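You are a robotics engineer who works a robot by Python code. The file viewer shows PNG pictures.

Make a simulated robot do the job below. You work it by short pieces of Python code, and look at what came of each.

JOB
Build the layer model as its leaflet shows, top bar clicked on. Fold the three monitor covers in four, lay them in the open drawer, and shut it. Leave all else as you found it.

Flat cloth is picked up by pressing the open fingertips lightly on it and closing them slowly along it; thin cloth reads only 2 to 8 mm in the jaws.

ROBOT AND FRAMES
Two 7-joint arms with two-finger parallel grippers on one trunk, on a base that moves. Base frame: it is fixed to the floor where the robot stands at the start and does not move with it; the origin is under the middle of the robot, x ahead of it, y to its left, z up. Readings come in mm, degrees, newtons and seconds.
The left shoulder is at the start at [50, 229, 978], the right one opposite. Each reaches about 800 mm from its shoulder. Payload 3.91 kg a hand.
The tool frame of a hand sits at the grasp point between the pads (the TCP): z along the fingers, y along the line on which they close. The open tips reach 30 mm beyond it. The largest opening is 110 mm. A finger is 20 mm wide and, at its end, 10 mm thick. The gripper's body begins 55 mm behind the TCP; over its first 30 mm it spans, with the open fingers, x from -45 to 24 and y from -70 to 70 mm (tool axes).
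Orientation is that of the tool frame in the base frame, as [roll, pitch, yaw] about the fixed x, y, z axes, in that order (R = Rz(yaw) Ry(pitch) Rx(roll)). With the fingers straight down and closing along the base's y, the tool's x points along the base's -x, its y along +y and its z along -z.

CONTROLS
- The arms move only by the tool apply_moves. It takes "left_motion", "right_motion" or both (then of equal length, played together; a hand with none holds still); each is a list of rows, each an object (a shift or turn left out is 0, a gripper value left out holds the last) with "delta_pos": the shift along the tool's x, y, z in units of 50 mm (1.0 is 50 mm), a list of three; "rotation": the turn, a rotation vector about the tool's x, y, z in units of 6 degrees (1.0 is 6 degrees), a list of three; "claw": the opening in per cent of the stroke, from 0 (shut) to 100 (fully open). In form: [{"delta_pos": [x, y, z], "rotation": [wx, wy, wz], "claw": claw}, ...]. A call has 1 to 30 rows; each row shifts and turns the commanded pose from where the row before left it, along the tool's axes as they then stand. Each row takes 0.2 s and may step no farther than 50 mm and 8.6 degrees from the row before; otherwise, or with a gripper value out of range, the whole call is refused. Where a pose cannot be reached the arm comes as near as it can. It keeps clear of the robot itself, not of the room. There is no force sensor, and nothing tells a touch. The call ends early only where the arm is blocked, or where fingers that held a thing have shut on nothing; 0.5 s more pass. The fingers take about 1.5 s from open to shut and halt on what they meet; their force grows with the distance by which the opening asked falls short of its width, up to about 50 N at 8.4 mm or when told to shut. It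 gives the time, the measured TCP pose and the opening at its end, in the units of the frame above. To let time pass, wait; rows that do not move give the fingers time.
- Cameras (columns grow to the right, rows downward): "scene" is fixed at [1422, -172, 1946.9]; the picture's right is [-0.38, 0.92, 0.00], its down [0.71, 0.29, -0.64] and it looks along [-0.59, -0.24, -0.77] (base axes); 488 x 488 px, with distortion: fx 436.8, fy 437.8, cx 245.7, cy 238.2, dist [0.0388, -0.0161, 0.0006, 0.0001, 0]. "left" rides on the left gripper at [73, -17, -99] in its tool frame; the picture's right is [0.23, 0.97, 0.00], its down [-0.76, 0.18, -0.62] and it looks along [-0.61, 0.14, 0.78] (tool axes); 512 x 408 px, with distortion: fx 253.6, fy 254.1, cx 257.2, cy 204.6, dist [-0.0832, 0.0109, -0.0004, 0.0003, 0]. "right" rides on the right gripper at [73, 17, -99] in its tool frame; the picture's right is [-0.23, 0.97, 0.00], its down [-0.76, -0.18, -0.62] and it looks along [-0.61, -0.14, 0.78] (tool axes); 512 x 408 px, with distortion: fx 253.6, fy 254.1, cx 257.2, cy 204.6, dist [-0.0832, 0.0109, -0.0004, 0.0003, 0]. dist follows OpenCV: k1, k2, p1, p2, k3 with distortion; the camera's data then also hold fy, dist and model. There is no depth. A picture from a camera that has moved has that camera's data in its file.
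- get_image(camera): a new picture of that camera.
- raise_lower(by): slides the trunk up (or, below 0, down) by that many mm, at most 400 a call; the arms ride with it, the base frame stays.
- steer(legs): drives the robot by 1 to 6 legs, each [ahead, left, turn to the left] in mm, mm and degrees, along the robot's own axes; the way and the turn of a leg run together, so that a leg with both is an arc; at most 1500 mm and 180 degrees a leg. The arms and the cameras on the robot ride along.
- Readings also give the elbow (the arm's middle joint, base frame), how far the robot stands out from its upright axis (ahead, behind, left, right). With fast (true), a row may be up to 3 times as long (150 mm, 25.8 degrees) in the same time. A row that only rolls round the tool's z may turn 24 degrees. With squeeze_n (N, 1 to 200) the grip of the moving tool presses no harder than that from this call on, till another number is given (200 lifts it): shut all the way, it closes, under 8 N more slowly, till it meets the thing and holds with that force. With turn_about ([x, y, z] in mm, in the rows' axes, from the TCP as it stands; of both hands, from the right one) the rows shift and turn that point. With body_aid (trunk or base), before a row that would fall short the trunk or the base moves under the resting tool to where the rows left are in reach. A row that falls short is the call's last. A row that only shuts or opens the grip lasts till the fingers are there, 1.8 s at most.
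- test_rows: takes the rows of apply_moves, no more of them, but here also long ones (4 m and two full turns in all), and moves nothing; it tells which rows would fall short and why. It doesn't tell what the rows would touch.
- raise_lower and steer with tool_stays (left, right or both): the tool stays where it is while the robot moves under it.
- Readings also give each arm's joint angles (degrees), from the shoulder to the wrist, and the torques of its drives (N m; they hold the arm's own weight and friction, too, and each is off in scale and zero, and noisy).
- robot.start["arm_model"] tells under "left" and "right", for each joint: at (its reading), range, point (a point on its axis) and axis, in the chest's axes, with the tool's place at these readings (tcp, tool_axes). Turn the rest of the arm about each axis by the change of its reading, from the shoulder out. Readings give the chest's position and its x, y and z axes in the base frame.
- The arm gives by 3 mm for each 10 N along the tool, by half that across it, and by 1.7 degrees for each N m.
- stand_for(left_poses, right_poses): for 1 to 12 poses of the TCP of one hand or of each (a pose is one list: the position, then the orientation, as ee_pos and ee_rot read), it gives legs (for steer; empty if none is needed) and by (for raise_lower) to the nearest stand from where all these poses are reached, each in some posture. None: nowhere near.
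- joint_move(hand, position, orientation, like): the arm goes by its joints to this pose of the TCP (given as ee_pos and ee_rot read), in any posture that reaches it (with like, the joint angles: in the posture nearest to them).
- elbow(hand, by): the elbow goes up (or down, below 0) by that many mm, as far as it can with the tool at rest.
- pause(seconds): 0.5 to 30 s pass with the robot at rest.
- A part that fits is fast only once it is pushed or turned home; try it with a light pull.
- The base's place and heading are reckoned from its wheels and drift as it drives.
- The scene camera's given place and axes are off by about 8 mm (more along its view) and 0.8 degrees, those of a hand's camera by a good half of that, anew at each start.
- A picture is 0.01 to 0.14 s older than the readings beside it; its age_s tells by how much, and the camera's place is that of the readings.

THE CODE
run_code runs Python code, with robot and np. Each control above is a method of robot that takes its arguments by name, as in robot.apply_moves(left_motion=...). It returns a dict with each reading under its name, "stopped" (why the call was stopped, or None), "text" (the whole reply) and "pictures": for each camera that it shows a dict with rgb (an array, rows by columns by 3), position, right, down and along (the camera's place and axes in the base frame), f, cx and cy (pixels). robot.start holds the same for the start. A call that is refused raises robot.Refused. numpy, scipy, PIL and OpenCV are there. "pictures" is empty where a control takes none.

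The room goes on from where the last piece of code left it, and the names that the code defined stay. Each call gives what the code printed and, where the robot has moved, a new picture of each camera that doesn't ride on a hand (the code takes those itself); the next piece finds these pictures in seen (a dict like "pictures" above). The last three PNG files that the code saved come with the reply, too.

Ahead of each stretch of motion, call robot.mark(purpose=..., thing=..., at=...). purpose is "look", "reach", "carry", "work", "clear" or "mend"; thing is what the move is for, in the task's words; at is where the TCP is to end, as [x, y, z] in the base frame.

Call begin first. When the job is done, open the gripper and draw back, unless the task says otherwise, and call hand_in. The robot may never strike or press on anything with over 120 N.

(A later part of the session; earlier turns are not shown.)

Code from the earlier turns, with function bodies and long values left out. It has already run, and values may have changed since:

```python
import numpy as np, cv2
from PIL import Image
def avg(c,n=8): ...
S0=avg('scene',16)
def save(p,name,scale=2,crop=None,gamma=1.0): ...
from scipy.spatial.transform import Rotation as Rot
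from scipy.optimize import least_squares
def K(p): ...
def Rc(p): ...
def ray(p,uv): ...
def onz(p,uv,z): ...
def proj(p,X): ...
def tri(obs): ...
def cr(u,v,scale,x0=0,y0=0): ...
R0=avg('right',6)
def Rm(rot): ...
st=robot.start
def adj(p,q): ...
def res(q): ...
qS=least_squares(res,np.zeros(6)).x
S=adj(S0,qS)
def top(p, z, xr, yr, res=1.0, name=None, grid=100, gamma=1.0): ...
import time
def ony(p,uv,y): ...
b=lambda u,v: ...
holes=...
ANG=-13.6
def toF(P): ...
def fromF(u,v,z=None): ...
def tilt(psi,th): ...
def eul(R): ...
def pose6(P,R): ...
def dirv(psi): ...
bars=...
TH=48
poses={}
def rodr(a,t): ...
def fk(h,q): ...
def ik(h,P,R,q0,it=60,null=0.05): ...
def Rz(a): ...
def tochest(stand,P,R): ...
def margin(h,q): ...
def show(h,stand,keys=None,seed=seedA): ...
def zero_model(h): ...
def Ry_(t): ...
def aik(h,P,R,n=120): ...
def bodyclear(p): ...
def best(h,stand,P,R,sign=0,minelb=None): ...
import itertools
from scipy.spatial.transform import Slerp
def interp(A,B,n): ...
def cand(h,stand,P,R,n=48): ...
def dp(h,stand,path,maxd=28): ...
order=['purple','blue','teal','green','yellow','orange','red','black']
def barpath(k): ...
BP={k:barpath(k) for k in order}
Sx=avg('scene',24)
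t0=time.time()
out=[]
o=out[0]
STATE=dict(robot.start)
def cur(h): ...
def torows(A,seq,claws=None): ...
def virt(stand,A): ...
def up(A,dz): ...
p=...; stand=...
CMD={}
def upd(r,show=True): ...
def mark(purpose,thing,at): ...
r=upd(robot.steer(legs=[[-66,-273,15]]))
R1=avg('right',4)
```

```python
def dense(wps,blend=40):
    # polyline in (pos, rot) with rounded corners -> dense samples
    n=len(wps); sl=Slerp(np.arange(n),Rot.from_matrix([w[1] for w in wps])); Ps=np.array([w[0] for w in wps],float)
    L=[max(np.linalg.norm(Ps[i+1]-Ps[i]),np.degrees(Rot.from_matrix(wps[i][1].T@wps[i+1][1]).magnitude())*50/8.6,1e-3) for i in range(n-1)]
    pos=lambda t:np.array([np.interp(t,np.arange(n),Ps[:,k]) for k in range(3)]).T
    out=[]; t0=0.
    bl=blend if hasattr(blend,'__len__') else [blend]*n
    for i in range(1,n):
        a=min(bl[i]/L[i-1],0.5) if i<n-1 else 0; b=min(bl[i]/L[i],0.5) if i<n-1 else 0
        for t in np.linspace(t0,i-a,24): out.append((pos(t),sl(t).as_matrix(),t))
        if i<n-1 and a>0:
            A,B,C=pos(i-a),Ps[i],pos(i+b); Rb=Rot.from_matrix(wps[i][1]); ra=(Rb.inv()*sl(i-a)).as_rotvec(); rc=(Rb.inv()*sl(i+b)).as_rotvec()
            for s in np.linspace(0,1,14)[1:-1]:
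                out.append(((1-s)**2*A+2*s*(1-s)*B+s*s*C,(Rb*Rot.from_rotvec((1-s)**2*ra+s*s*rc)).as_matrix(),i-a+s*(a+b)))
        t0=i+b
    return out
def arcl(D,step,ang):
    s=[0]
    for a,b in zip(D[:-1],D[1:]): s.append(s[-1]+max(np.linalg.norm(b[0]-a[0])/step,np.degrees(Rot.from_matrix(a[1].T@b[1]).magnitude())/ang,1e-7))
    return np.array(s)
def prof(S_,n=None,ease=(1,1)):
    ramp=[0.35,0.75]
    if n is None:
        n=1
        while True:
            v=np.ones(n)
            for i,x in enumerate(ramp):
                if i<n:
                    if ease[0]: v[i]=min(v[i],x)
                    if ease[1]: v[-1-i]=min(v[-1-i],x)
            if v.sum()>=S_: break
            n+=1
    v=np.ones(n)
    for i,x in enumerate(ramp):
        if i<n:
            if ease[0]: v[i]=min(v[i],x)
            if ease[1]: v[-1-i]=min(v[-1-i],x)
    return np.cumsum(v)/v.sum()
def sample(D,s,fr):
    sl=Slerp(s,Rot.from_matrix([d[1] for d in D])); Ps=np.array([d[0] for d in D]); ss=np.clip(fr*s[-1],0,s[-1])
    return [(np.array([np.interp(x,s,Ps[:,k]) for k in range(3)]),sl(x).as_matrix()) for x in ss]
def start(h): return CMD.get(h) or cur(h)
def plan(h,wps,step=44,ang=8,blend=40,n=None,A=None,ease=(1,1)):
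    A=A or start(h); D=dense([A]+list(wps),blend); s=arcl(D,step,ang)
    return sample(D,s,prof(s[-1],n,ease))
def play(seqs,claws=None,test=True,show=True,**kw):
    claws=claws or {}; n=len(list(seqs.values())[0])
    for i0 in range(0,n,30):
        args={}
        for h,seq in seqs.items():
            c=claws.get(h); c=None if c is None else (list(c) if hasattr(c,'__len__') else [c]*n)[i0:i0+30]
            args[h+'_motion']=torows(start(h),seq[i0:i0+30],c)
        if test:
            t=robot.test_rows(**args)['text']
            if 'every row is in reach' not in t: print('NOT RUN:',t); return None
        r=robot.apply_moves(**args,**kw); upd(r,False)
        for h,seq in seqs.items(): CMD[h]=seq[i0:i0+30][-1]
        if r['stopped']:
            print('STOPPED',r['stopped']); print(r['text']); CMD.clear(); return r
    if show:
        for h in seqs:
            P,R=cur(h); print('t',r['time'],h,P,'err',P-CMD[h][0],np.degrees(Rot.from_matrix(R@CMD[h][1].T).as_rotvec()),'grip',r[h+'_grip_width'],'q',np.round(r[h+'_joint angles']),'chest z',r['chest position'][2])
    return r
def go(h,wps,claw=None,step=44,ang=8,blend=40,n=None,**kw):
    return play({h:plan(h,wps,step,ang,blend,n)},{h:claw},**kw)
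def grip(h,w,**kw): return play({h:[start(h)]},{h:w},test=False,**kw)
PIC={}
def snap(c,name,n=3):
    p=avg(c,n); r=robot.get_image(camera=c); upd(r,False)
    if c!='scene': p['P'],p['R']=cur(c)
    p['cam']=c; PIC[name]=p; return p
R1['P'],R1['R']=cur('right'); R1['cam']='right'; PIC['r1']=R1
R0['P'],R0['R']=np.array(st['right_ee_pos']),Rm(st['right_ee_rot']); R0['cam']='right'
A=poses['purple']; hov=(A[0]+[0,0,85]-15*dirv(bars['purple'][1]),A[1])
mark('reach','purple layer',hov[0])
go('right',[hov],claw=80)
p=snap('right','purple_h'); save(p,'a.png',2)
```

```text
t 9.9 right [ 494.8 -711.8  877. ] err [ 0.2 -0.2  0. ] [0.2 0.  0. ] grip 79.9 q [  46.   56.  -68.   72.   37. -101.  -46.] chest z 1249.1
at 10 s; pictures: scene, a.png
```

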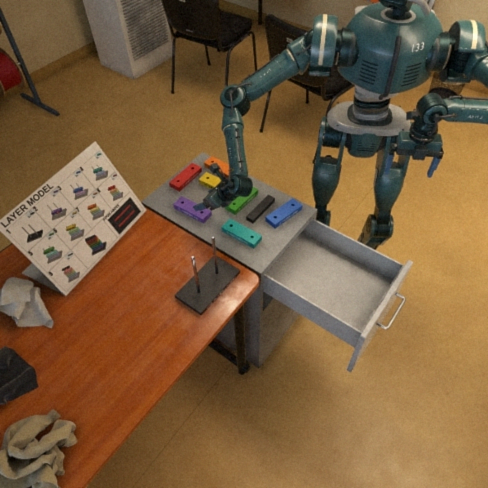

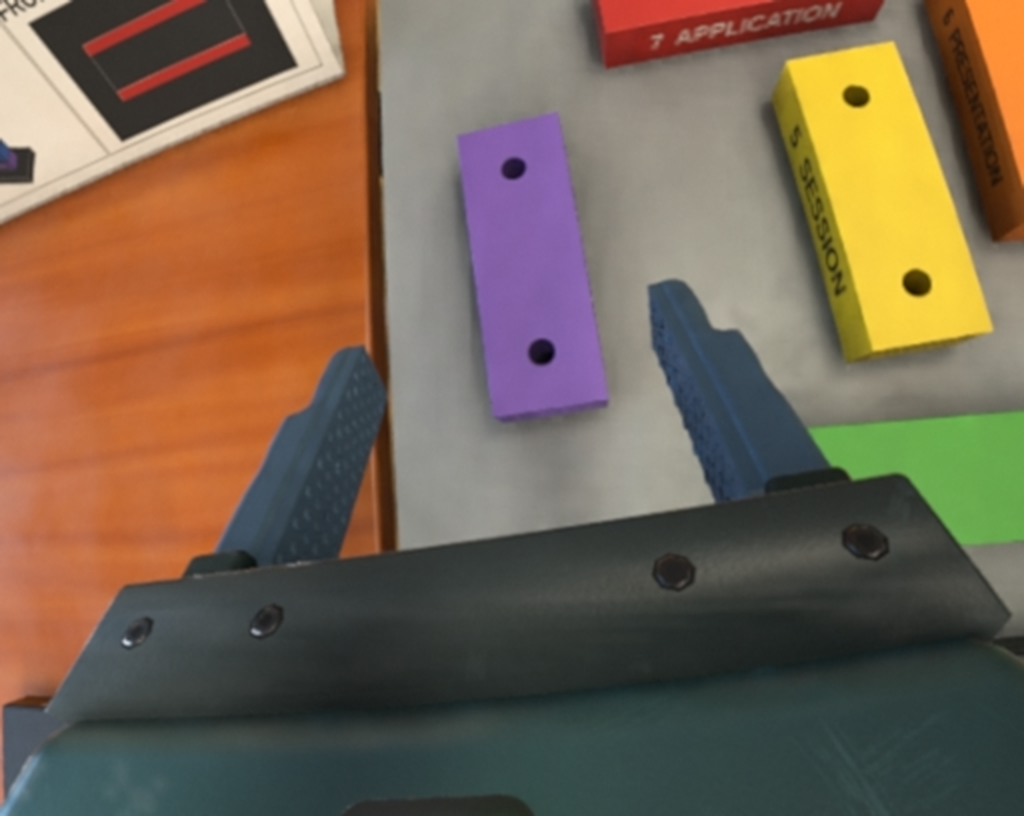

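```python
def hole(p,uv,r=9):
    g=p['rgb'].astype(float).max(2); u,v=uv
    for it in range(3):
        x0,y0=int(round(u))-r,int(round(v))-r; x0=max(x0,0); y0=max(y0,0)
        w=g[y0:y0+2*r+1,x0:x0+2*r+1]; Y,X=np.mgrid[0:w.shape[0],0:w.shape[1]]
        d=np.hypot(X+x0-u,Y+y0-v); bg=np.median(w[(d>r-2)&(d<=r)]); lo=np.percentile(w[d<r*0.45],70)
        m=np.clip((bg-w)/(bg-lo+1e-6),0,1); m=np.clip((m-0.25)/0.5,0,1)*(d<=r-1)
        u,v=(m*X).sum()/m.sum()+x0,(m*Y).sum()/m.sum()+y0
    return np.array([u,v]),2*np.sqrt(m.sum()/np.pi)
CAMT={}
for h in ('left','right'):
    p=robot.get_image(camera=h); upd(p,False); p=p['pictures'][h]; P,R=cur(h)
    CAMT[h]=(R.T@(p['position']-P),R.T@Rc(p)); print(h,CAMT[h][0],np.round(CAMT[h][1],3).tolist())
HE={'left':np.zeros(6),'right':np.zeros(6)}
def hcam(p,q=None,e=None):
    h=p['cam']; q=HE[h] if q is None else q; t,Rt=CAMT[h]; p=dict(p); P,R=p['P'],p['R']
    if e is not None: P=P+e[3:]; R=Rot.from_rotvec(np.radians(e[:3])).as_matrix()@R
    M=R@Rot.from_rotvec(np.radians(q[:3])).as_matrix()@Rt
    p['position']=P+R@(t+q[3:]); p['right'],p['down'],p['along']=M[:,0],M[:,1],M[:,2]; return p
# hole 0 = near the hand's end, 1 = far
HOBS=[]
for nm,k,i,uv,r in [('r1','purple',0,(185,354),7),('r1','purple',1,(80,335),7),('r1','yellow',0,(147,156),8),('r1','yellow',1,(15,133),7),('r1','green',0,(270,130),8),('r1','green',1,(265,260),7),('r1','blue',0,(552,153),8),('r1','blue',1,(490,271),7),('r1','teal',0,(440,397),6),
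   ('purple_h','purple',0,(541,352),11),('purple_h','purple',1,(513,168),10),('purple_h','yellow',0,(917,283),11),('purple_h','yellow',1,(856,96),10)]:
    c,d=hole(PIC[nm],cr(*uv,2),r); HOBS.append((nm,k,i,c)); print(nm,k,i,c,round(d,1))
SOBS=[]
for k,v in holes.items():
    c0,psi=bars[k]
    for uv in v:
        c,d=hole(Sx,b(*uv),4); X=onz(S,c,784); i=int((X[:2]-c0)@dirv(psi)[:2]>0); SOBS.append((k,i,c))
LK=order[:7]
def holepos(B,zt,sp,k,i): x,y,ps=B[LK.index(k)]; return np.array([x,y,zt])+(2*i-1)*sp/2*dirv(ps)
def BA(HOBS,extra=None):
    names=sorted(set(o[0] for o in HOBS))
    def un(x): return x[:6],x[6:12],x[12],x[13],x[14:35].reshape(7,3),x[35:].reshape(-1,6)
    def f(x):
        he,qs,zt,sp,B,E=un(x); r=[]
        cams={n:hcam(PIC[n],he,E[i]) for i,n in enumerate(names)}; sc=adj(S0,qs)
        for n,k,i,c in HOBS: r.append((proj(cams[n],holepos(B,zt,sp,k,i))[0]-c)/0.3)
        for k,i,c in SOBS: r.append((proj(sc,holepos(B,zt,sp,k,i))[0]-c)/0.25)
        r+= [he[:3]/0.3,he[3:]/2.5,(qs-qS)[:3]/0.5,(qs-qS)[3:]/8,(E[:,:3]/0.2).ravel(),(E[:,3:]/1.5).ravel()]
        if extra: r.append(extra(he))
        return np.concatenate(r)
    x0=np.concatenate([HE['right'],qS,[784,90],np.array([[*bars[k][0],bars[k][1]] for k in LK]).ravel(),np.zeros(6*len(names))])
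    s=least_squares(f,x0); print('cost',round(s.cost,1),'n',len(s.fun)); return un(s.x),names
(he,qs,zt,sp,B,E),names=BA(HOBS)
print(np.round(he,2).tolist(),np.round(qs,2).tolist(),zt,sp); print(B); print(E)
```

```text
left [ 73.7 -16.8 -99.6] [[0.227, -0.761, -0.607], [0.974, 0.177, 0.142], [-0.001, -0.624, 0.782]]
right [ 73.5  16.7 -99.5] [[-0.227, -0.761, -0.608], [0.974, -0.177, -0.143], [0.001, -0.624, 0.781]]
r1 purple 0 [ 92.2 176.6] 6.8
r1 purple 1 [ 39.5 167.2] 6.7
r1 yellow 0 [73.  77.5] 8.7
r1 yellow 1 [ 7.2 66.3] 8.4
r1 green 0 [134.7  65. ] 9.3
r1 green 1 [132.4 129.7] 7.5
r1 blue 0 [275.4  76. ] 9.2
r1 blue 1 [244.7 134.9] 7.7
r1 teal 0 [219.7 197.8] 6.1
purple_h purple 0 [270.3 175.7] 13.2
purple_h purple 1 [256.3  83.9] 11.4
purple_h yellow 0 [458.  141.1] 13.9
purple_h yellow 1 [427.7  47.8] 12.1
cost 5.3 n 78
[-0.28, -0.13, -0.15, 0.64, 1.11, 1.07] [-0.62, -0.53, -0.27, -2.0, -2.85, -0.17] 786.8043192446173 89.78869840093354
[[ 476.  -791.2 -101.7]
 [ 370.3 -471.5  -26.1]
 [ 515.2 -579.  -103.4]
 [ 360.7 -642.1  -16.4]
 [ 321.7 -761.3 -101.5]
 [ 230.9 -785.3   74.4]
 [ 328.3 -894.3  -13.2]]
[[ 0.1 -0.1  0.1  0.3 -0.7 -0.2]
 [ 0.2  0.   0.1 -0.1  0.8  0.2]]
at 10 s; pictures: none, as the robot has not moved
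```

```python
HE['right']=he.copy(); S1=adj(S0,qs)
def overlay(p,lines,name,scale=3,crop=None,gamma=1.0,pts=()):
    a=p['rgb']; x0,y0=(crop[0],crop[1]) if crop else (0,0)
    if crop: a=a[crop[1]:crop[3],crop[0]:crop[2]]
    if gamma!=1: a=(255*(a/255.)**gamma).astype(np.uint8)
    im=np.array(Image.fromarray(a).resize((int(a.shape[1]*scale),int(a.shape[0]*scale)),Image.BICUBIC))
    for L in lines:
        L=np.array(L,float); D=np.concatenate([np.linspace(L[i],L[i+1],8) for i in range(len(L)-1)])
        if ((D-p['position'])@p['along']).min()<5: continue
        uv=(proj(p,D)-[x0,y0]+0.5)*scale-0.5
        cv2.polylines(im,[np.round(np.clip(uv,-1e4,1e4)*8).astype(np.int32)],False,(0,255,255),1,cv2.LINE_AA,3)
    for X in pts:
        uv=(proj(p,X)[0]-[x0,y0]+0.5)*scale-0.5; cv2.drawMarker(im,tuple(int(round(x)) for x in uv),(255,0,255),cv2.MARKER_CROSS,12,1)
    Image.fromarray(im).save(name)
def box(c,psi,l,w,z0,z1):
    d=dirv(psi); n=dirv(psi+90); c=np.array([c[0],c[1],0.]); cs=[c+a*l/2*d+b_*w/2*n for a,b_ in ((1,1),(1,-1),(-1,-1),(-1,1),(1,1))]
    return [[x+[0,0,z1] for x in cs],[x+[0,0,z0] for x in cs]]+[[x+[0,0,z0],x+[0,0,z1]] for x in cs[:4]]
def fingers(p,w):
    return [[p['P']+p['R']@np.array(x) for x in [(10,s*w/2,-20),(10,s*w/2,30),(-10,s*w/2,30),(-10,s*w/2,-20)]] for s in (-1,1)]
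p=hcam(PIC['purple_h'],he,E[0]); L=fingers(p,80)
for k in LK: i=LK.index(k); L+=box(B[i,:2],B[i,2],140,48,zt-24,zt)
overlay(p,L,'a.png',3,(120,0,512,300))
```

```text
at 10 s; pictures: a.png
```

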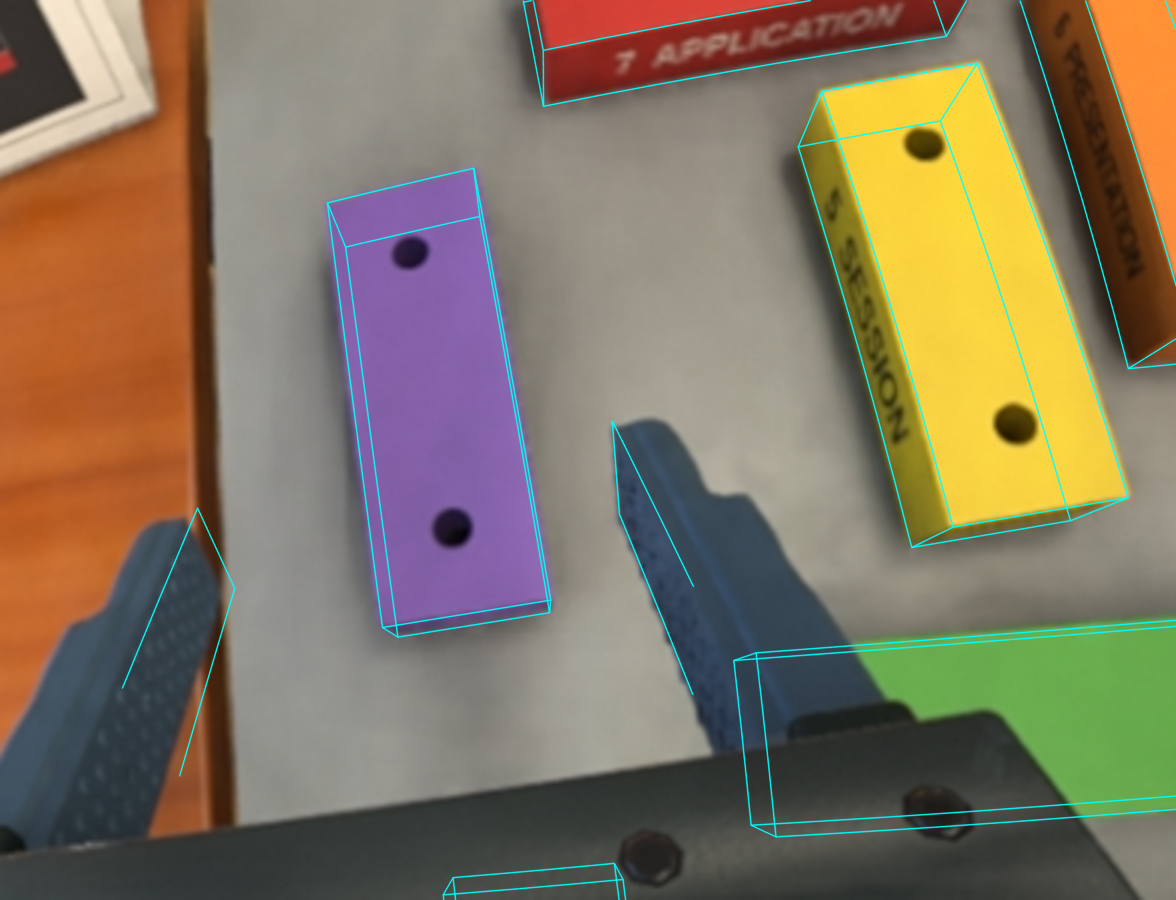

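```python
FOBS=[((10,1),cr(613,425,3,120,0)),((-10,1),cr(618,510,3,120,0)),((10,-1),cr(186,519,3,120,0)),((-10,-1),cr(222,592,3,120,0))]
def fextra(he):
    p=hcam(PIC['purple_h'],he); r=[]
    for (x,s),uv in FOBS: r.append((proj(p,p['P']+p['R']@np.array([x*0.9,s*41,29.3]))[0]-uv)/np.array([1.0,2.0]))
    return np.concatenate(r)
(he,qs,zt,sp,B,E),names=BA(HOBS,fextra); HE['right']=he.copy(); S1=adj(S0,qs)
print(np.round(he,2).tolist(),zt,fextra(he)); print(B[0],E)
s_=snap('scene','s1',8); save(s_,'b.png',10,(185,150,275,230),0.7)
OFF=62
def measure(nm,k,z=None,r=11):
    p=hcam(PIC[nm]); z=zt if z is None else z; out=[]
    for i in (0,1):
        X=holepos(B,z,90,k,i); uv=proj(p,X)[0]; rr=int(round(253*5.2/((X-p['position'])@p['along'])*1.7))
        c,d=hole(p,uv,max(rr,7)); HOBS.append((nm,k,i,c)); out.append(onz(p,c,z))
    d=out[1]-out[0]; c=(out[0]+out[1])/2; psi=np.degrees(np.arctan2(d[1],d[0])); print(k,c,'len %.1f psi %.1f'%(np.linalg.norm(d),psi)); return c,psi
c,psi=measure('purple_h','purple'); del HOBS[-2:]
G=(np.array([c[0],c[1],792.5])-OFF*dirv(psi),tilt(psi,TH))
mark('reach','purple layer',G[0])
go('right',[G],claw=68,step=35)
p=snap('right','purple_g'); save(p,'a.png',2)
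c2,psi2=measure('purple_g','purple')
```

```text
cost 6.0 n 86
[-0.3, -0.12, -0.08, 0.65, 1.9, 2.04] 785.690942563396 [-0.3  0.3  0.3  0.2  0.3 -0.4 -0.2 -0.5]
[ 475.3 -791.5 -101.8] [[ 0.1 -0.1  0.1  0.4 -0.3 -0.4]
 [ 0.1  0.   0.  -0.3  0.4  0.4]]
purple [ 474.7 -791.5  785.7] len 90.2 psi -101.9
t 11.3 right [ 487.8 -731.   792.4] err [ 0.4 -0.2 -0.1] [0.1 0.1 0.3] grip 68.1 q [ 41.  48. -70.  54.  34. -88. -46.] chest z 1249.1
purple [ 475.  -791.6  785.7] len 90.3 psi -101.6
at 11 s; pictures: scene, b.png, a.png
```

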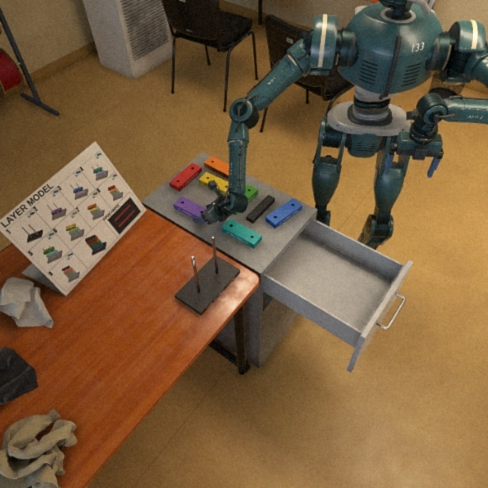

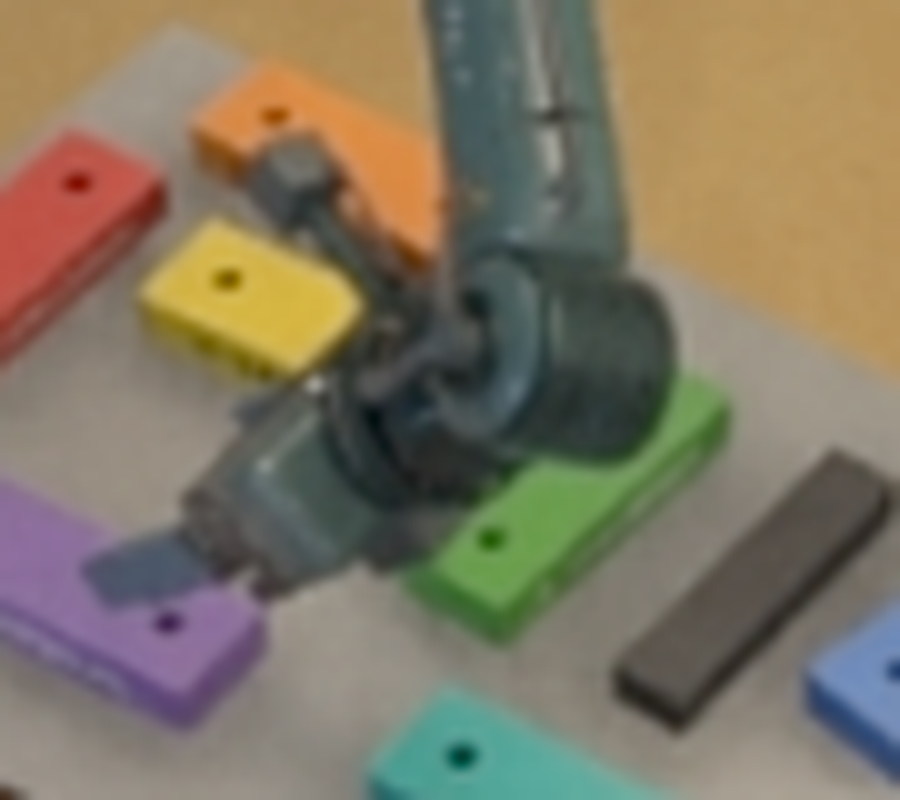

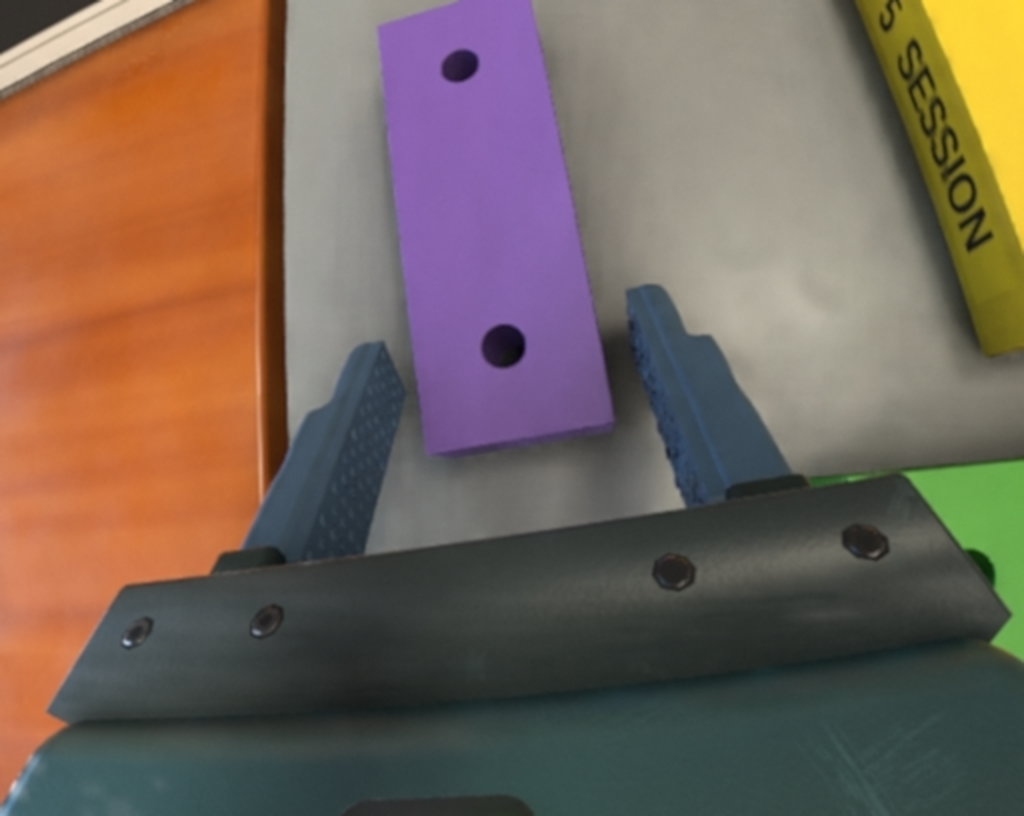

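```python
grip('right',0,squeeze_n=45)
p=snap('right','purple_c')
def holes_tool(nm,ref,z=None):
    # holes in the tool frame; ref = predicted places in the tool frame, top plane through them
    p=hcam(PIC[nm]); out=[]; n=p['R']@NTOOL
    for Xt in ref:
        X=p['P']+p['R']@Xt; uv=proj(p,X)[0]; rr=int(round(253*5.2/((X-p['position'])@p['along'])*1.7))
        c,d=hole(p,uv,rr); dr=ray(p,c); Y=p['position']+dr*((X-p['position'])@n)/(dr@n); out.append(p['R'].T@(Y-p['P']))
    return np.array(out)
NTOOL=tilt(0,TH).T@np.array([0,0,1.]); T48=tilt(0,TH)
P,R=cur('right'); ref=np.array([R.T@(c2+s*45*dirv(psi2)-P) for s in (-1,1)])
HT=holes_tool('purple_c',ref); print(ref@T48.T,'\n',HT@T48.T)
pins=np.array([[703.,-584,953],[791.,-605.5,953]])
PSI=-14.
Hc=np.array([*pins.mean(0)[:2],1008])-OFF*dirv(PSI)
V1=(Hc+150*dirv(PSI-90)-20*dirv(PSI),tilt(PSI-8,TH))
mark('carry','purple layer',V1[0])
go('right',[up(start('right'),90),V1])
p=snap('right','pin1'); overlay(hcam(p),[[x,x-[0,0,180]] for x in pins],'a.png',2)
print(holes_tool('pin1',HT)@T48.T)
```

```text
t 12.4 right [ 487.5 -731.3  792.1] err [ 0.1 -0.5 -0.4] [ 0.1  0.1 -0.2] grip 49.6 q [ 41.  48. -70.  54.  34. -88. -46.] chest z 1249.1
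[[ 16.6   0.1  -6.4]
 [106.6   0.7  -6.2]] 
 [[ 16.4   0.1  -6.4]
 [106.7   0.2  -6.2]]
t 15.8 right [ 631.6 -721.3 1008.1] err [ 0.5 -0.8  0.1] [-0.2 -0.1  0.2] grip 49.6 q [  55.   77.  -69.   85.   39.  -47. -114.] chest z 1249.5
[[ 17.1   0.5  -6.4]
 [106.7   0.2  -6.2]]
at 16 s; pictures: scene, a.png
```

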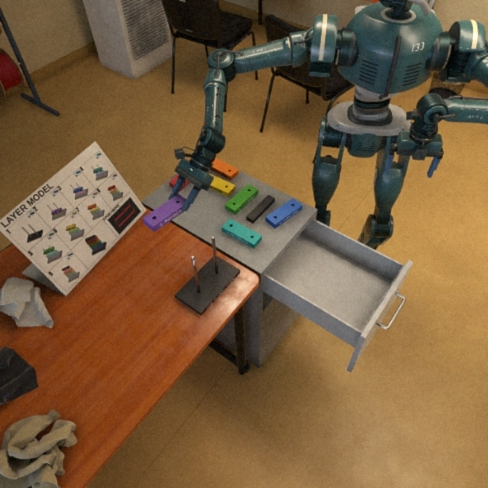

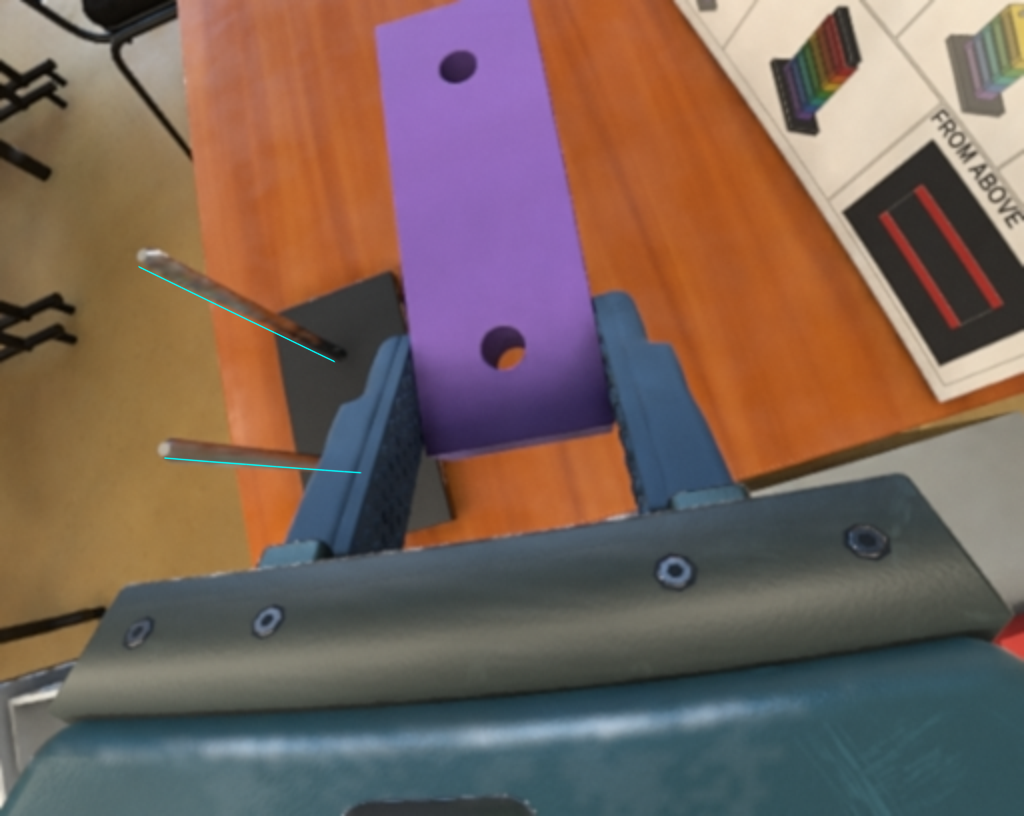

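```python
p=hcam(PIC['pin1']); save(p,'b.png',8,(55,110,195,245))
t_near=tri([(p,cr(165,450,2)),(S1,b(470,586))]); t_far=tri([(p,cr(145,257,2)),(S1,b(347,704))]); print(t_near,t_far)
pins=np.array([t_near[0],t_far[0]]); d=pins[1]-pins[0]; PSI=np.degrees(np.arctan2(d[1],d[0])); print(PSI,np.linalg.norm(d))
Hc=np.array([*pins.mean(0)[:2],1000])-OFF*dirv(PSI)
V2=(Hc+58*dirv(PSI-90),tilt(PSI,TH))
mark('carry','purple layer',V2[0])
go('right',[V2])
p=snap('right','pin2',6); overlay(hcam(p),[],'a.png',4,(80,0,340,260),pts=pins)
```

```text
(array([ 702.9, -587.5,  956.5]), [array([-0.7,  1.4]), array([-0.4,  0.2])]) (array([ 789.2, -611.6,  956. ]), [array([-0.5,  1. ]), array([-0.3,  0.1])])
-15.546381657132137 89.62300169797813
t 17.0 right [ 671.4 -639.4 1000.1] err [ 0.6 -0.6  0.1] [ 0.2  0.2 -0.1] grip 49.6 q [  61.   66.  -71.   81.   38.  -50. -117.] chest z 1249.0
at 17 s; pictures: scene, b.png, a.png
```

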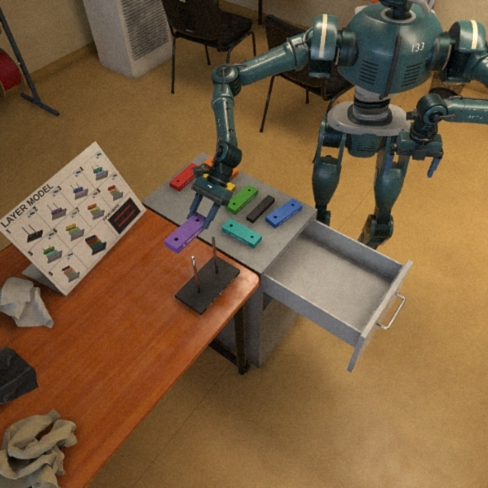

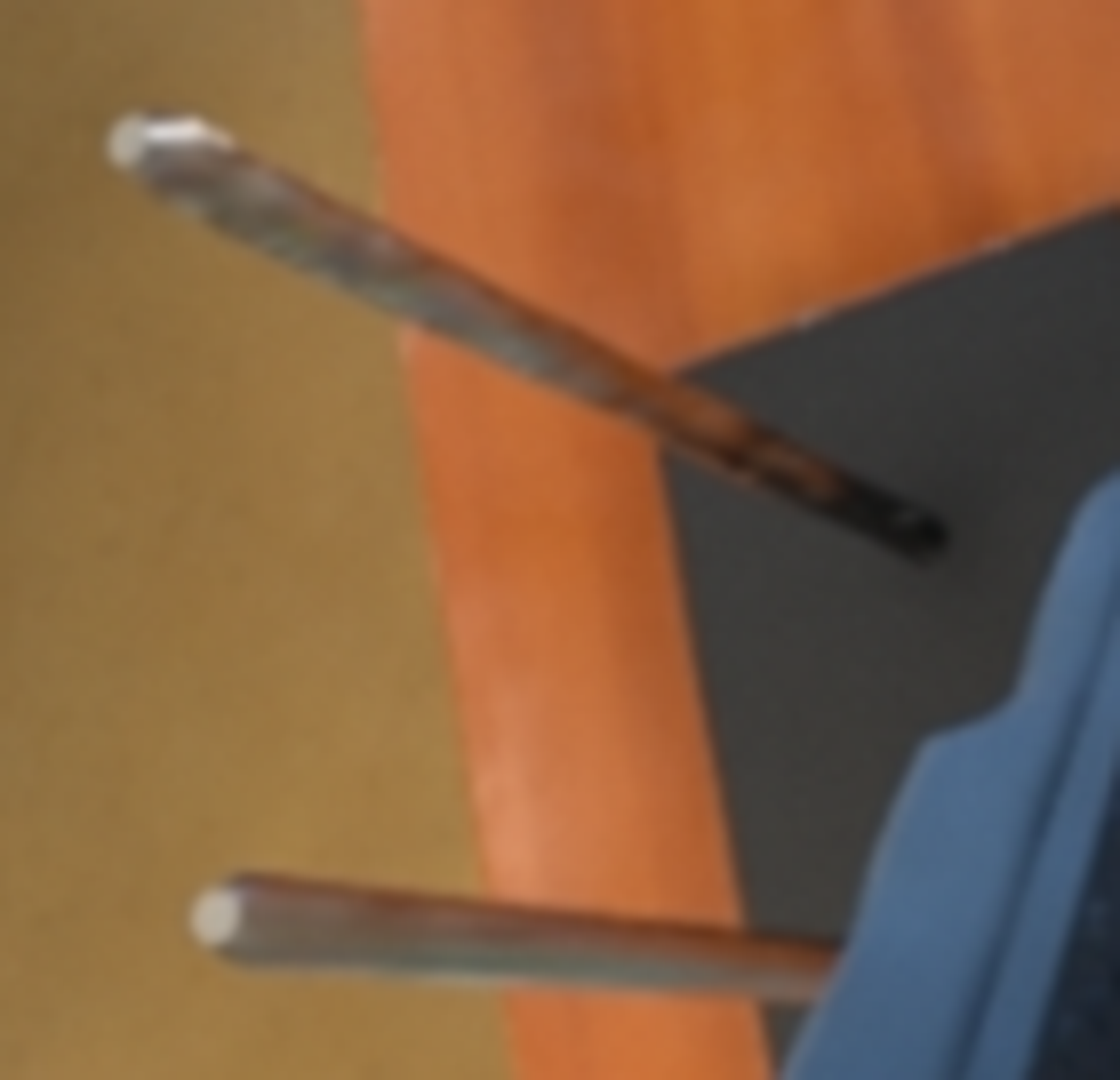

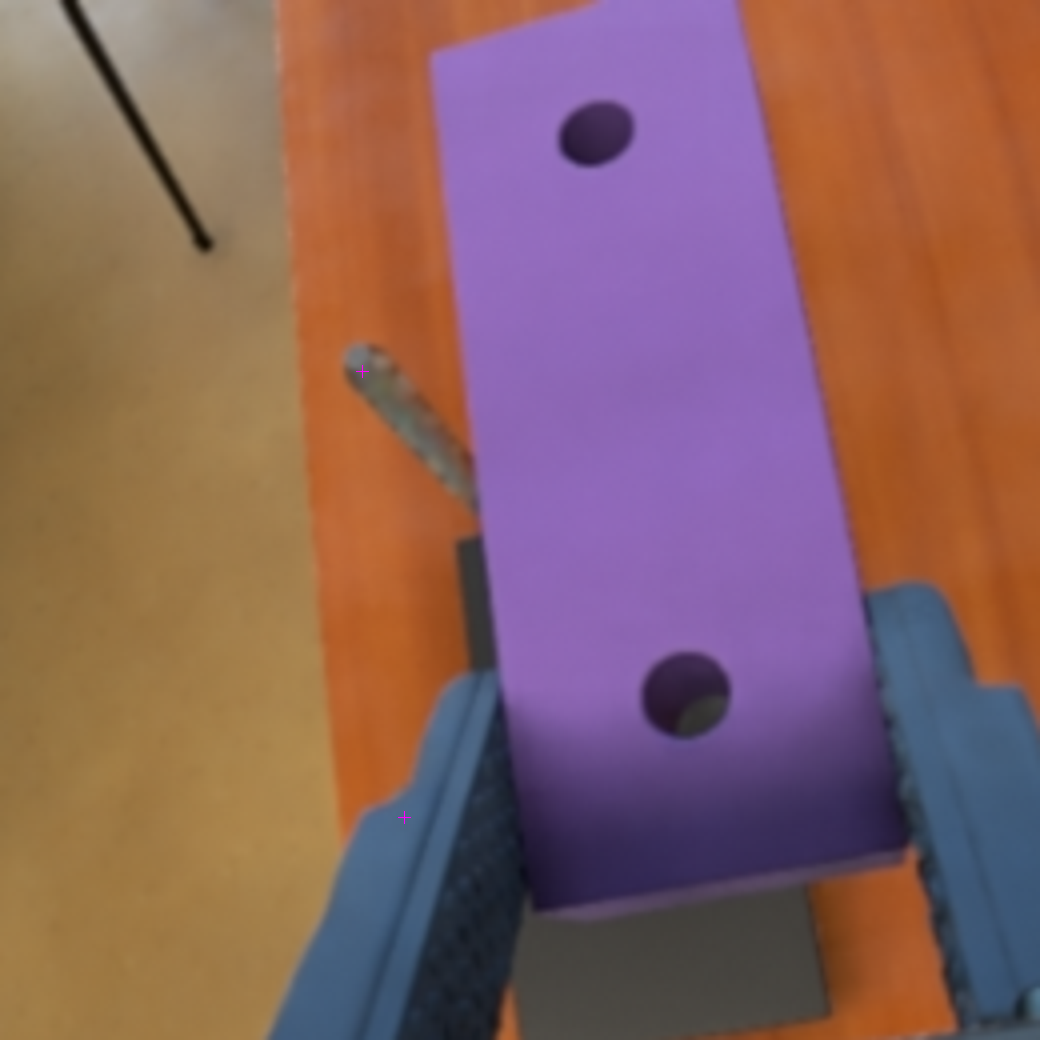

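```python
p1=hcam(PIC['pin1']); p2=hcam(PIC['pin2'])
f1=cr(129,142,8,55,110); n1=cr(216,917,8,55,110)
save(p2,'b.png',20,(160,78,190,108))
X,e=tri([(p1,f1),(p2,cr(359,359,4,80,0))]); print(X,e)
for z in (953,955,957,959):
    a,c=onz(p1,n1,z),onz(p1,f1,z); print(z,a,c,np.linalg.norm(a-c).round(2),onz(p2,cr(359,359,4,80,0),z),np.degrees(np.arctan2(*(c-a)[1::-1])).round(2))
foot=cr(925,535,8,55,110)
print([onz(p1,foot,z) for z in (770,774,778)])
print('plate',[onz(p1,cr(*q,2),774) for q in [(391,271),(276,315),(454,518)]])
```

```text
[ 790.7 -612.1  957.2] [array([-0.1, -0.2]), array([0.1, 0.3])]
953 [ 706.4 -585.3  953. ] [ 795.  -609.2  953. ] 91.76 [ 794.7 -611.1  953. ] -15.07
955 [ 705.2 -587.   955. ] [ 792.8 -610.6  955. ] 90.71 [ 792.9 -611.6  955. ] -15.07
957 [ 704.  -588.6  957. ] [ 790.6 -611.9  957. ] 89.67 [ 791.1 -612.1  957. ] -15.07
959 [ 702.8 -590.3  959. ] [ 788.4 -613.3  959. ] 88.62 [ 789.3 -612.5  959. ] -15.07
[array([ 794.9, -612.3,  770. ]), array([ 792.8, -613.6,  774. ]), array([ 790.7, -614.9,  778. ])]
plate [array([ 828.9, -680.4,  774. ]), array([ 854.7, -579.4,  774. ]), array([ 637.4, -630.7,  774. ])]
at 17 s; pictures: b.png
```

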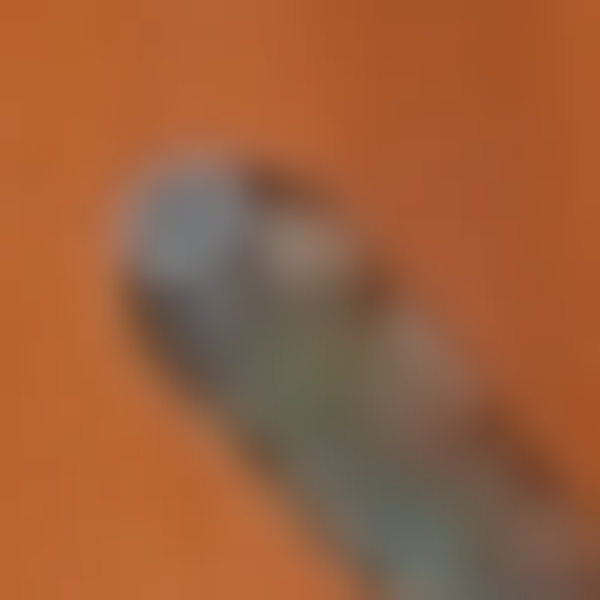

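```python
X,e=tri([(p1,f1),(p2,cr(182,218,20,160,78))]); print(X,e)
ZP=956.6
pins=np.array([onz(p1,n1,ZP),(onz(p1,f1,ZP)+onz(p2,cr(182,218,20,160,78),ZP))/2]); print(pins,np.linalg.norm(pins[1]-pins[0]))
def over(HT,zbot,thick=24):
    d=pins[1]-pins[0]; ps=np.degrees(np.arctan2(d[1],d[0])); Hh=HT@T48.T; dh=Hh[1]-Hh[0]
    R=tilt(ps-np.degrees(np.arctan2(dh[1],dh[0])),TH); c=pins.mean(0).copy(); c[2]=zbot+thick
    return (c-R@HT.mean(0),R)
HT=(holes_tool('pin2',HT)+holes_tool('pin1',HT))/2; print(HT@T48.T)
mark('carry','purple layer',over(HT,776)[0])
go('right',[over(HT,966)])
go('right',[over(HT,938)],step=9)
p=snap('right','th1'); overlay(hcam(p),[],'a.png',4,(120,0,380,260),pts=pins); print(holes_tool('th1',HT)@T48.T)
```

```text
[ 791.9 -611.6  956.5] [array([-0.3, -0.6]), array([0.2, 0.8])]
[[ 704.3 -588.3  956.6]
 [ 791.8 -611.7  956.6]] 90.63850216038892
[[ 16.6   0.2  -6.4]
 [106.7   0.2  -6.2]]
t 18.0 right [ 689.1 -584.8  995.9] err [ 0.7 -0.5 -0.4] [ 0.1 -0.   0.1] grip 49.6 q [  62.   58.  -71.   78.   34.  -54. -115.] chest z 1249.1
t 19.4 right [ 688.6 -585.   968. ] err [ 0.2 -0.7 -0.3] [ 0.1 -0.   0.2] grip 49.6 q [  59.   57.  -72.   76.   32.  -51. -113.] chest z 1249.1
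[[ 15.7  -0.   -6.4]
 [106.5   0.1  -6.2]]
at 19 s; pictures: scene, a.png
```

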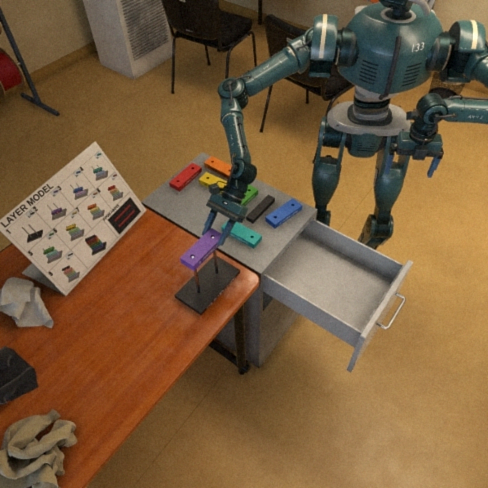

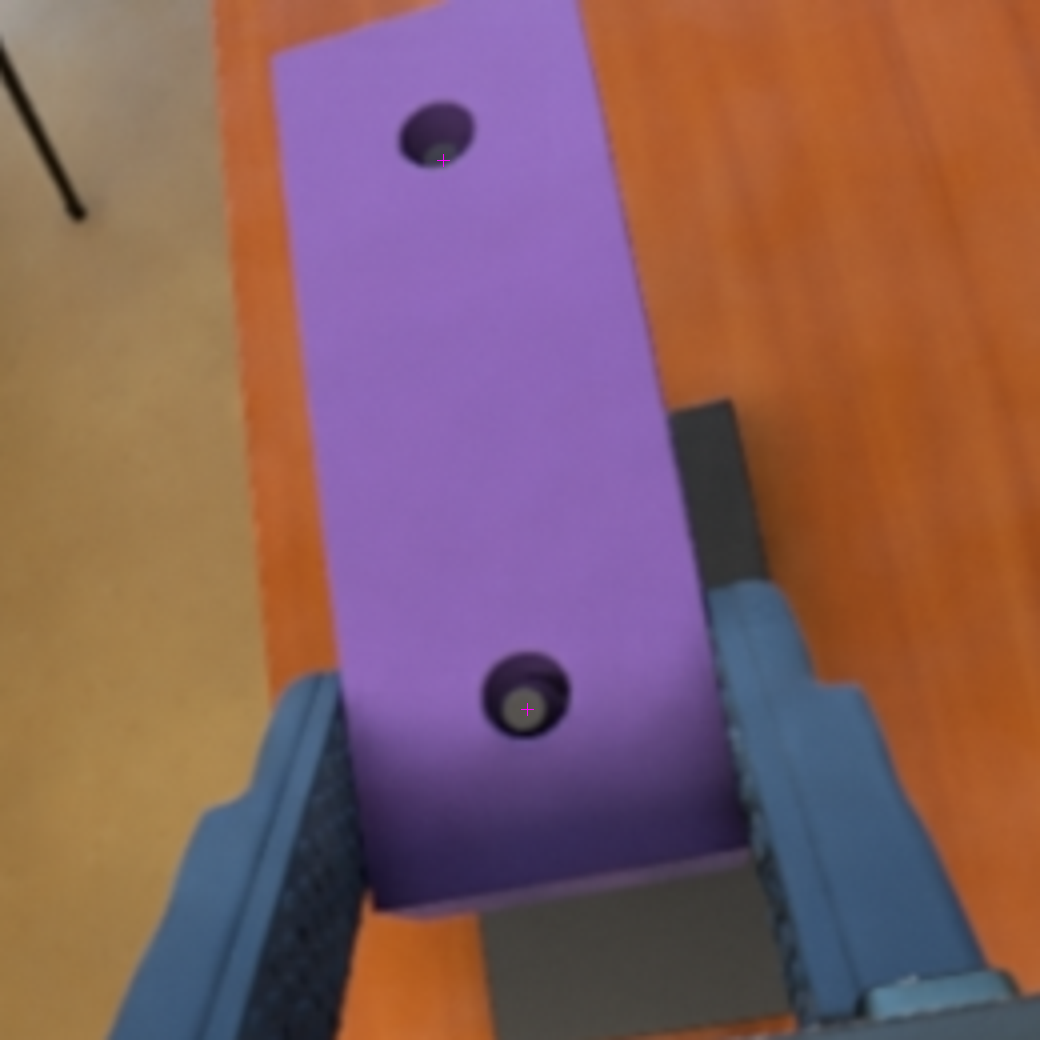

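```python
X,e=tri([(p1,cr(391,271,2)),(hcam(PIC['th1']),cr(731,400,4,120,0))]); print(X,e)
X2,e=tri([(p2,cr(830,1014,4,80,0)),(p1,cr(454,518,2))]); print(X2,e)
X3,e=tri([(p2,cr(457,541,4,80,0)),(p1,cr(276,315,2))]); print(X3,e)
print(tri([(p1,cr(391,271,2)),(S1,b(240,935))]))
ZB=float(np.median([X[2],X2[2],X3[2]])); print(ZB)
go('right',[over(HT,max(ZB,772)+5)],step=25)
p=snap('right','th2'); overlay(hcam(p),[[x,x-[0,0,180]] for x in pins],'a.png',2); print(holes_tool('th2',HT)@T48.T)
```

```text
[ 829.9 -680.4  773.3] [array([-0.1, -0.3]), array([0.1, 0.4])]
[ 638.1 -628.4  766. ] [array([ 0., -0.]), array([0., 0.])]
[ 868.7 -571.8  755.7] [array([0.1, 0.5]), array([-0.1, -0.5])]
(array([ 828.8, -678.1,  772.1]), [array([-0.7,  1.3]), array([-0.8, -0. ])])
765.9936513957657
t 21.5 right [ 688.3 -585.   808.4] err [-0.1 -0.7  1.1] [-0.1  0.   0.3] grip 49.6 q [  48.   41.  -73.   48.   18.  -31. -102.] chest z 1249.2
[[ 17.1   0.9  -6.4]
 [109.7   0.2  -6.2]]
at 21 s; pictures: scene, a.png
```

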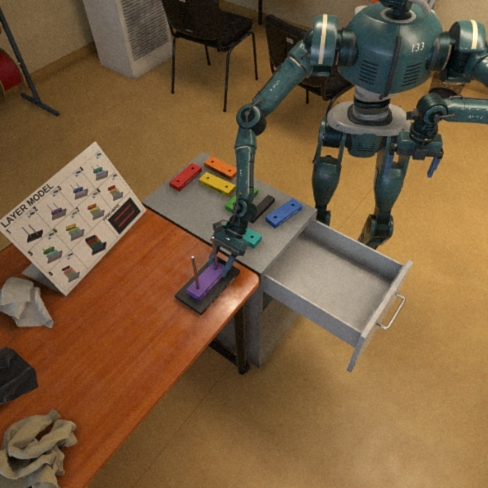

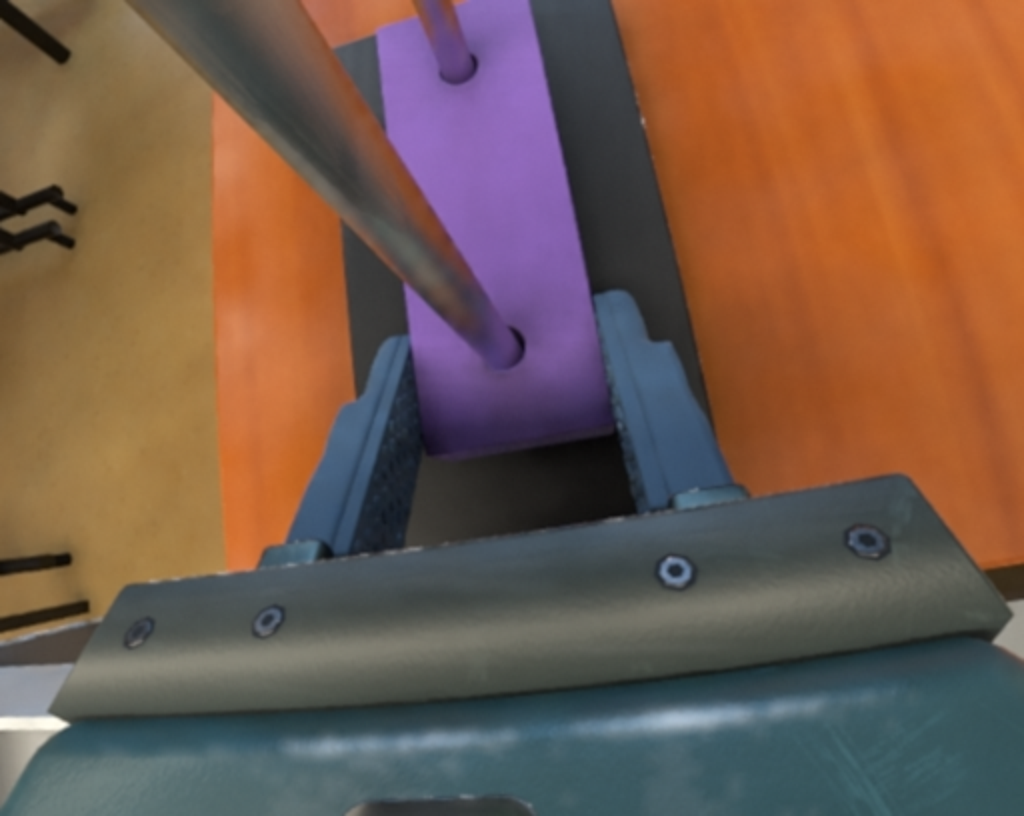

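```python
p=hcam(PIC['th2'])
for z in (772,775,778):
    a,c=onz(p,cr(612,5,2),z),onz(p,cr(708,415,2),z); n_=dirv(-15.07+90); print(z,(a-pins[0])@n_,(c-pins[0])@n_,(onz(p1,cr(391,271,2),z)-pins[0])@n_)
def pickpose(k):
    x,y,ps=B[LK.index(k)]; return (np.array([x,y,792.0])-OFF*dirv(ps),tilt(ps,TH)),ps
def hover(k,dz=80,back=10):
    G,ps=pickpose(k); return (G[0]+[0,0,dz]-back*dirv(ps),G[1])
def test(h,wps,**kw):
    return robot.test_rows(**{h+'_motion':torows(start(h),wps)})['text']
A=start('right'); back=(A[0]-60*dirv(PSI)+[0,0,45],A[1])
print(test('right',[back,hover('blue'),pickpose('blue')[0]]))
```

```text
772 -55.850964337741374 -55.221065440500865 -55.91969101653081
775 -55.15491762304186 -54.53707380384506 -56.81940633028832
778 -54.45887090834231 -53.85308216718926 -57.71912164404593
every row is in reach
at 21 s; pictures: scene
```

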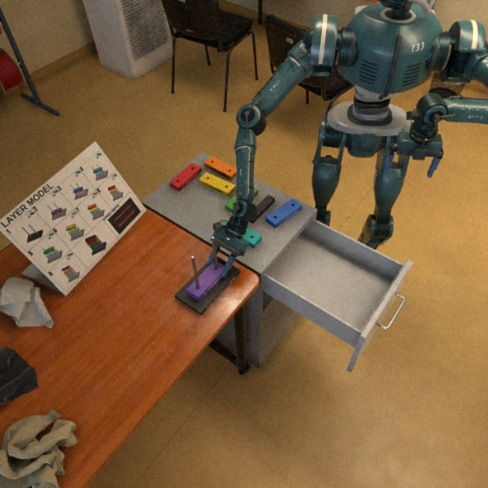

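```python
go('right',[over(HT,773.5)])
mark('clear','purple layer',back[0])
grip('right',70)
p=snap('right','rel1'); save(p,'b.png',1.5)
mark('reach','blue layer',pickpose('blue')[0][0])
go('right',[back,hover('blue')],claw=72)
p=snap('right','blue_h'); save(p,'a.png',2)
c,psi=measure('blue_h','blue'); print(B[LK.index('blue')])
```

```text
t 21.9 right [ 688.3 -584.9  808.3] err [-0.1 -0.6  4.5] [-0.3 -0.   0.3] grip 49.6 q [  48.   40.  -73.   47.   18.  -31. -102.] chest z 1249.2
t 22.6 right [ 688.9 -584.6  804.5] err [ 0.5 -0.3  0.7] [-0.1  0.1  0.3] grip 69.6 q [  48.   40.  -74.   46.   18.  -30. -102.] chest z 1249.2
t 25.5 right [ 305.2 -439.9  872.2] err [-0.1 -0.4  0.2] [ 0.4 -0.2  0.2] grip 72.5 q [  20.   48.  -82.  131.  -17. -110.  -63.] chest z 1249.2
blue [ 368.8 -470.6  785.7] len 89.7 psi -26.1
[ 369.9 -471.3  -26.2]
at 25 s; pictures: scene, b.png, a.png
```

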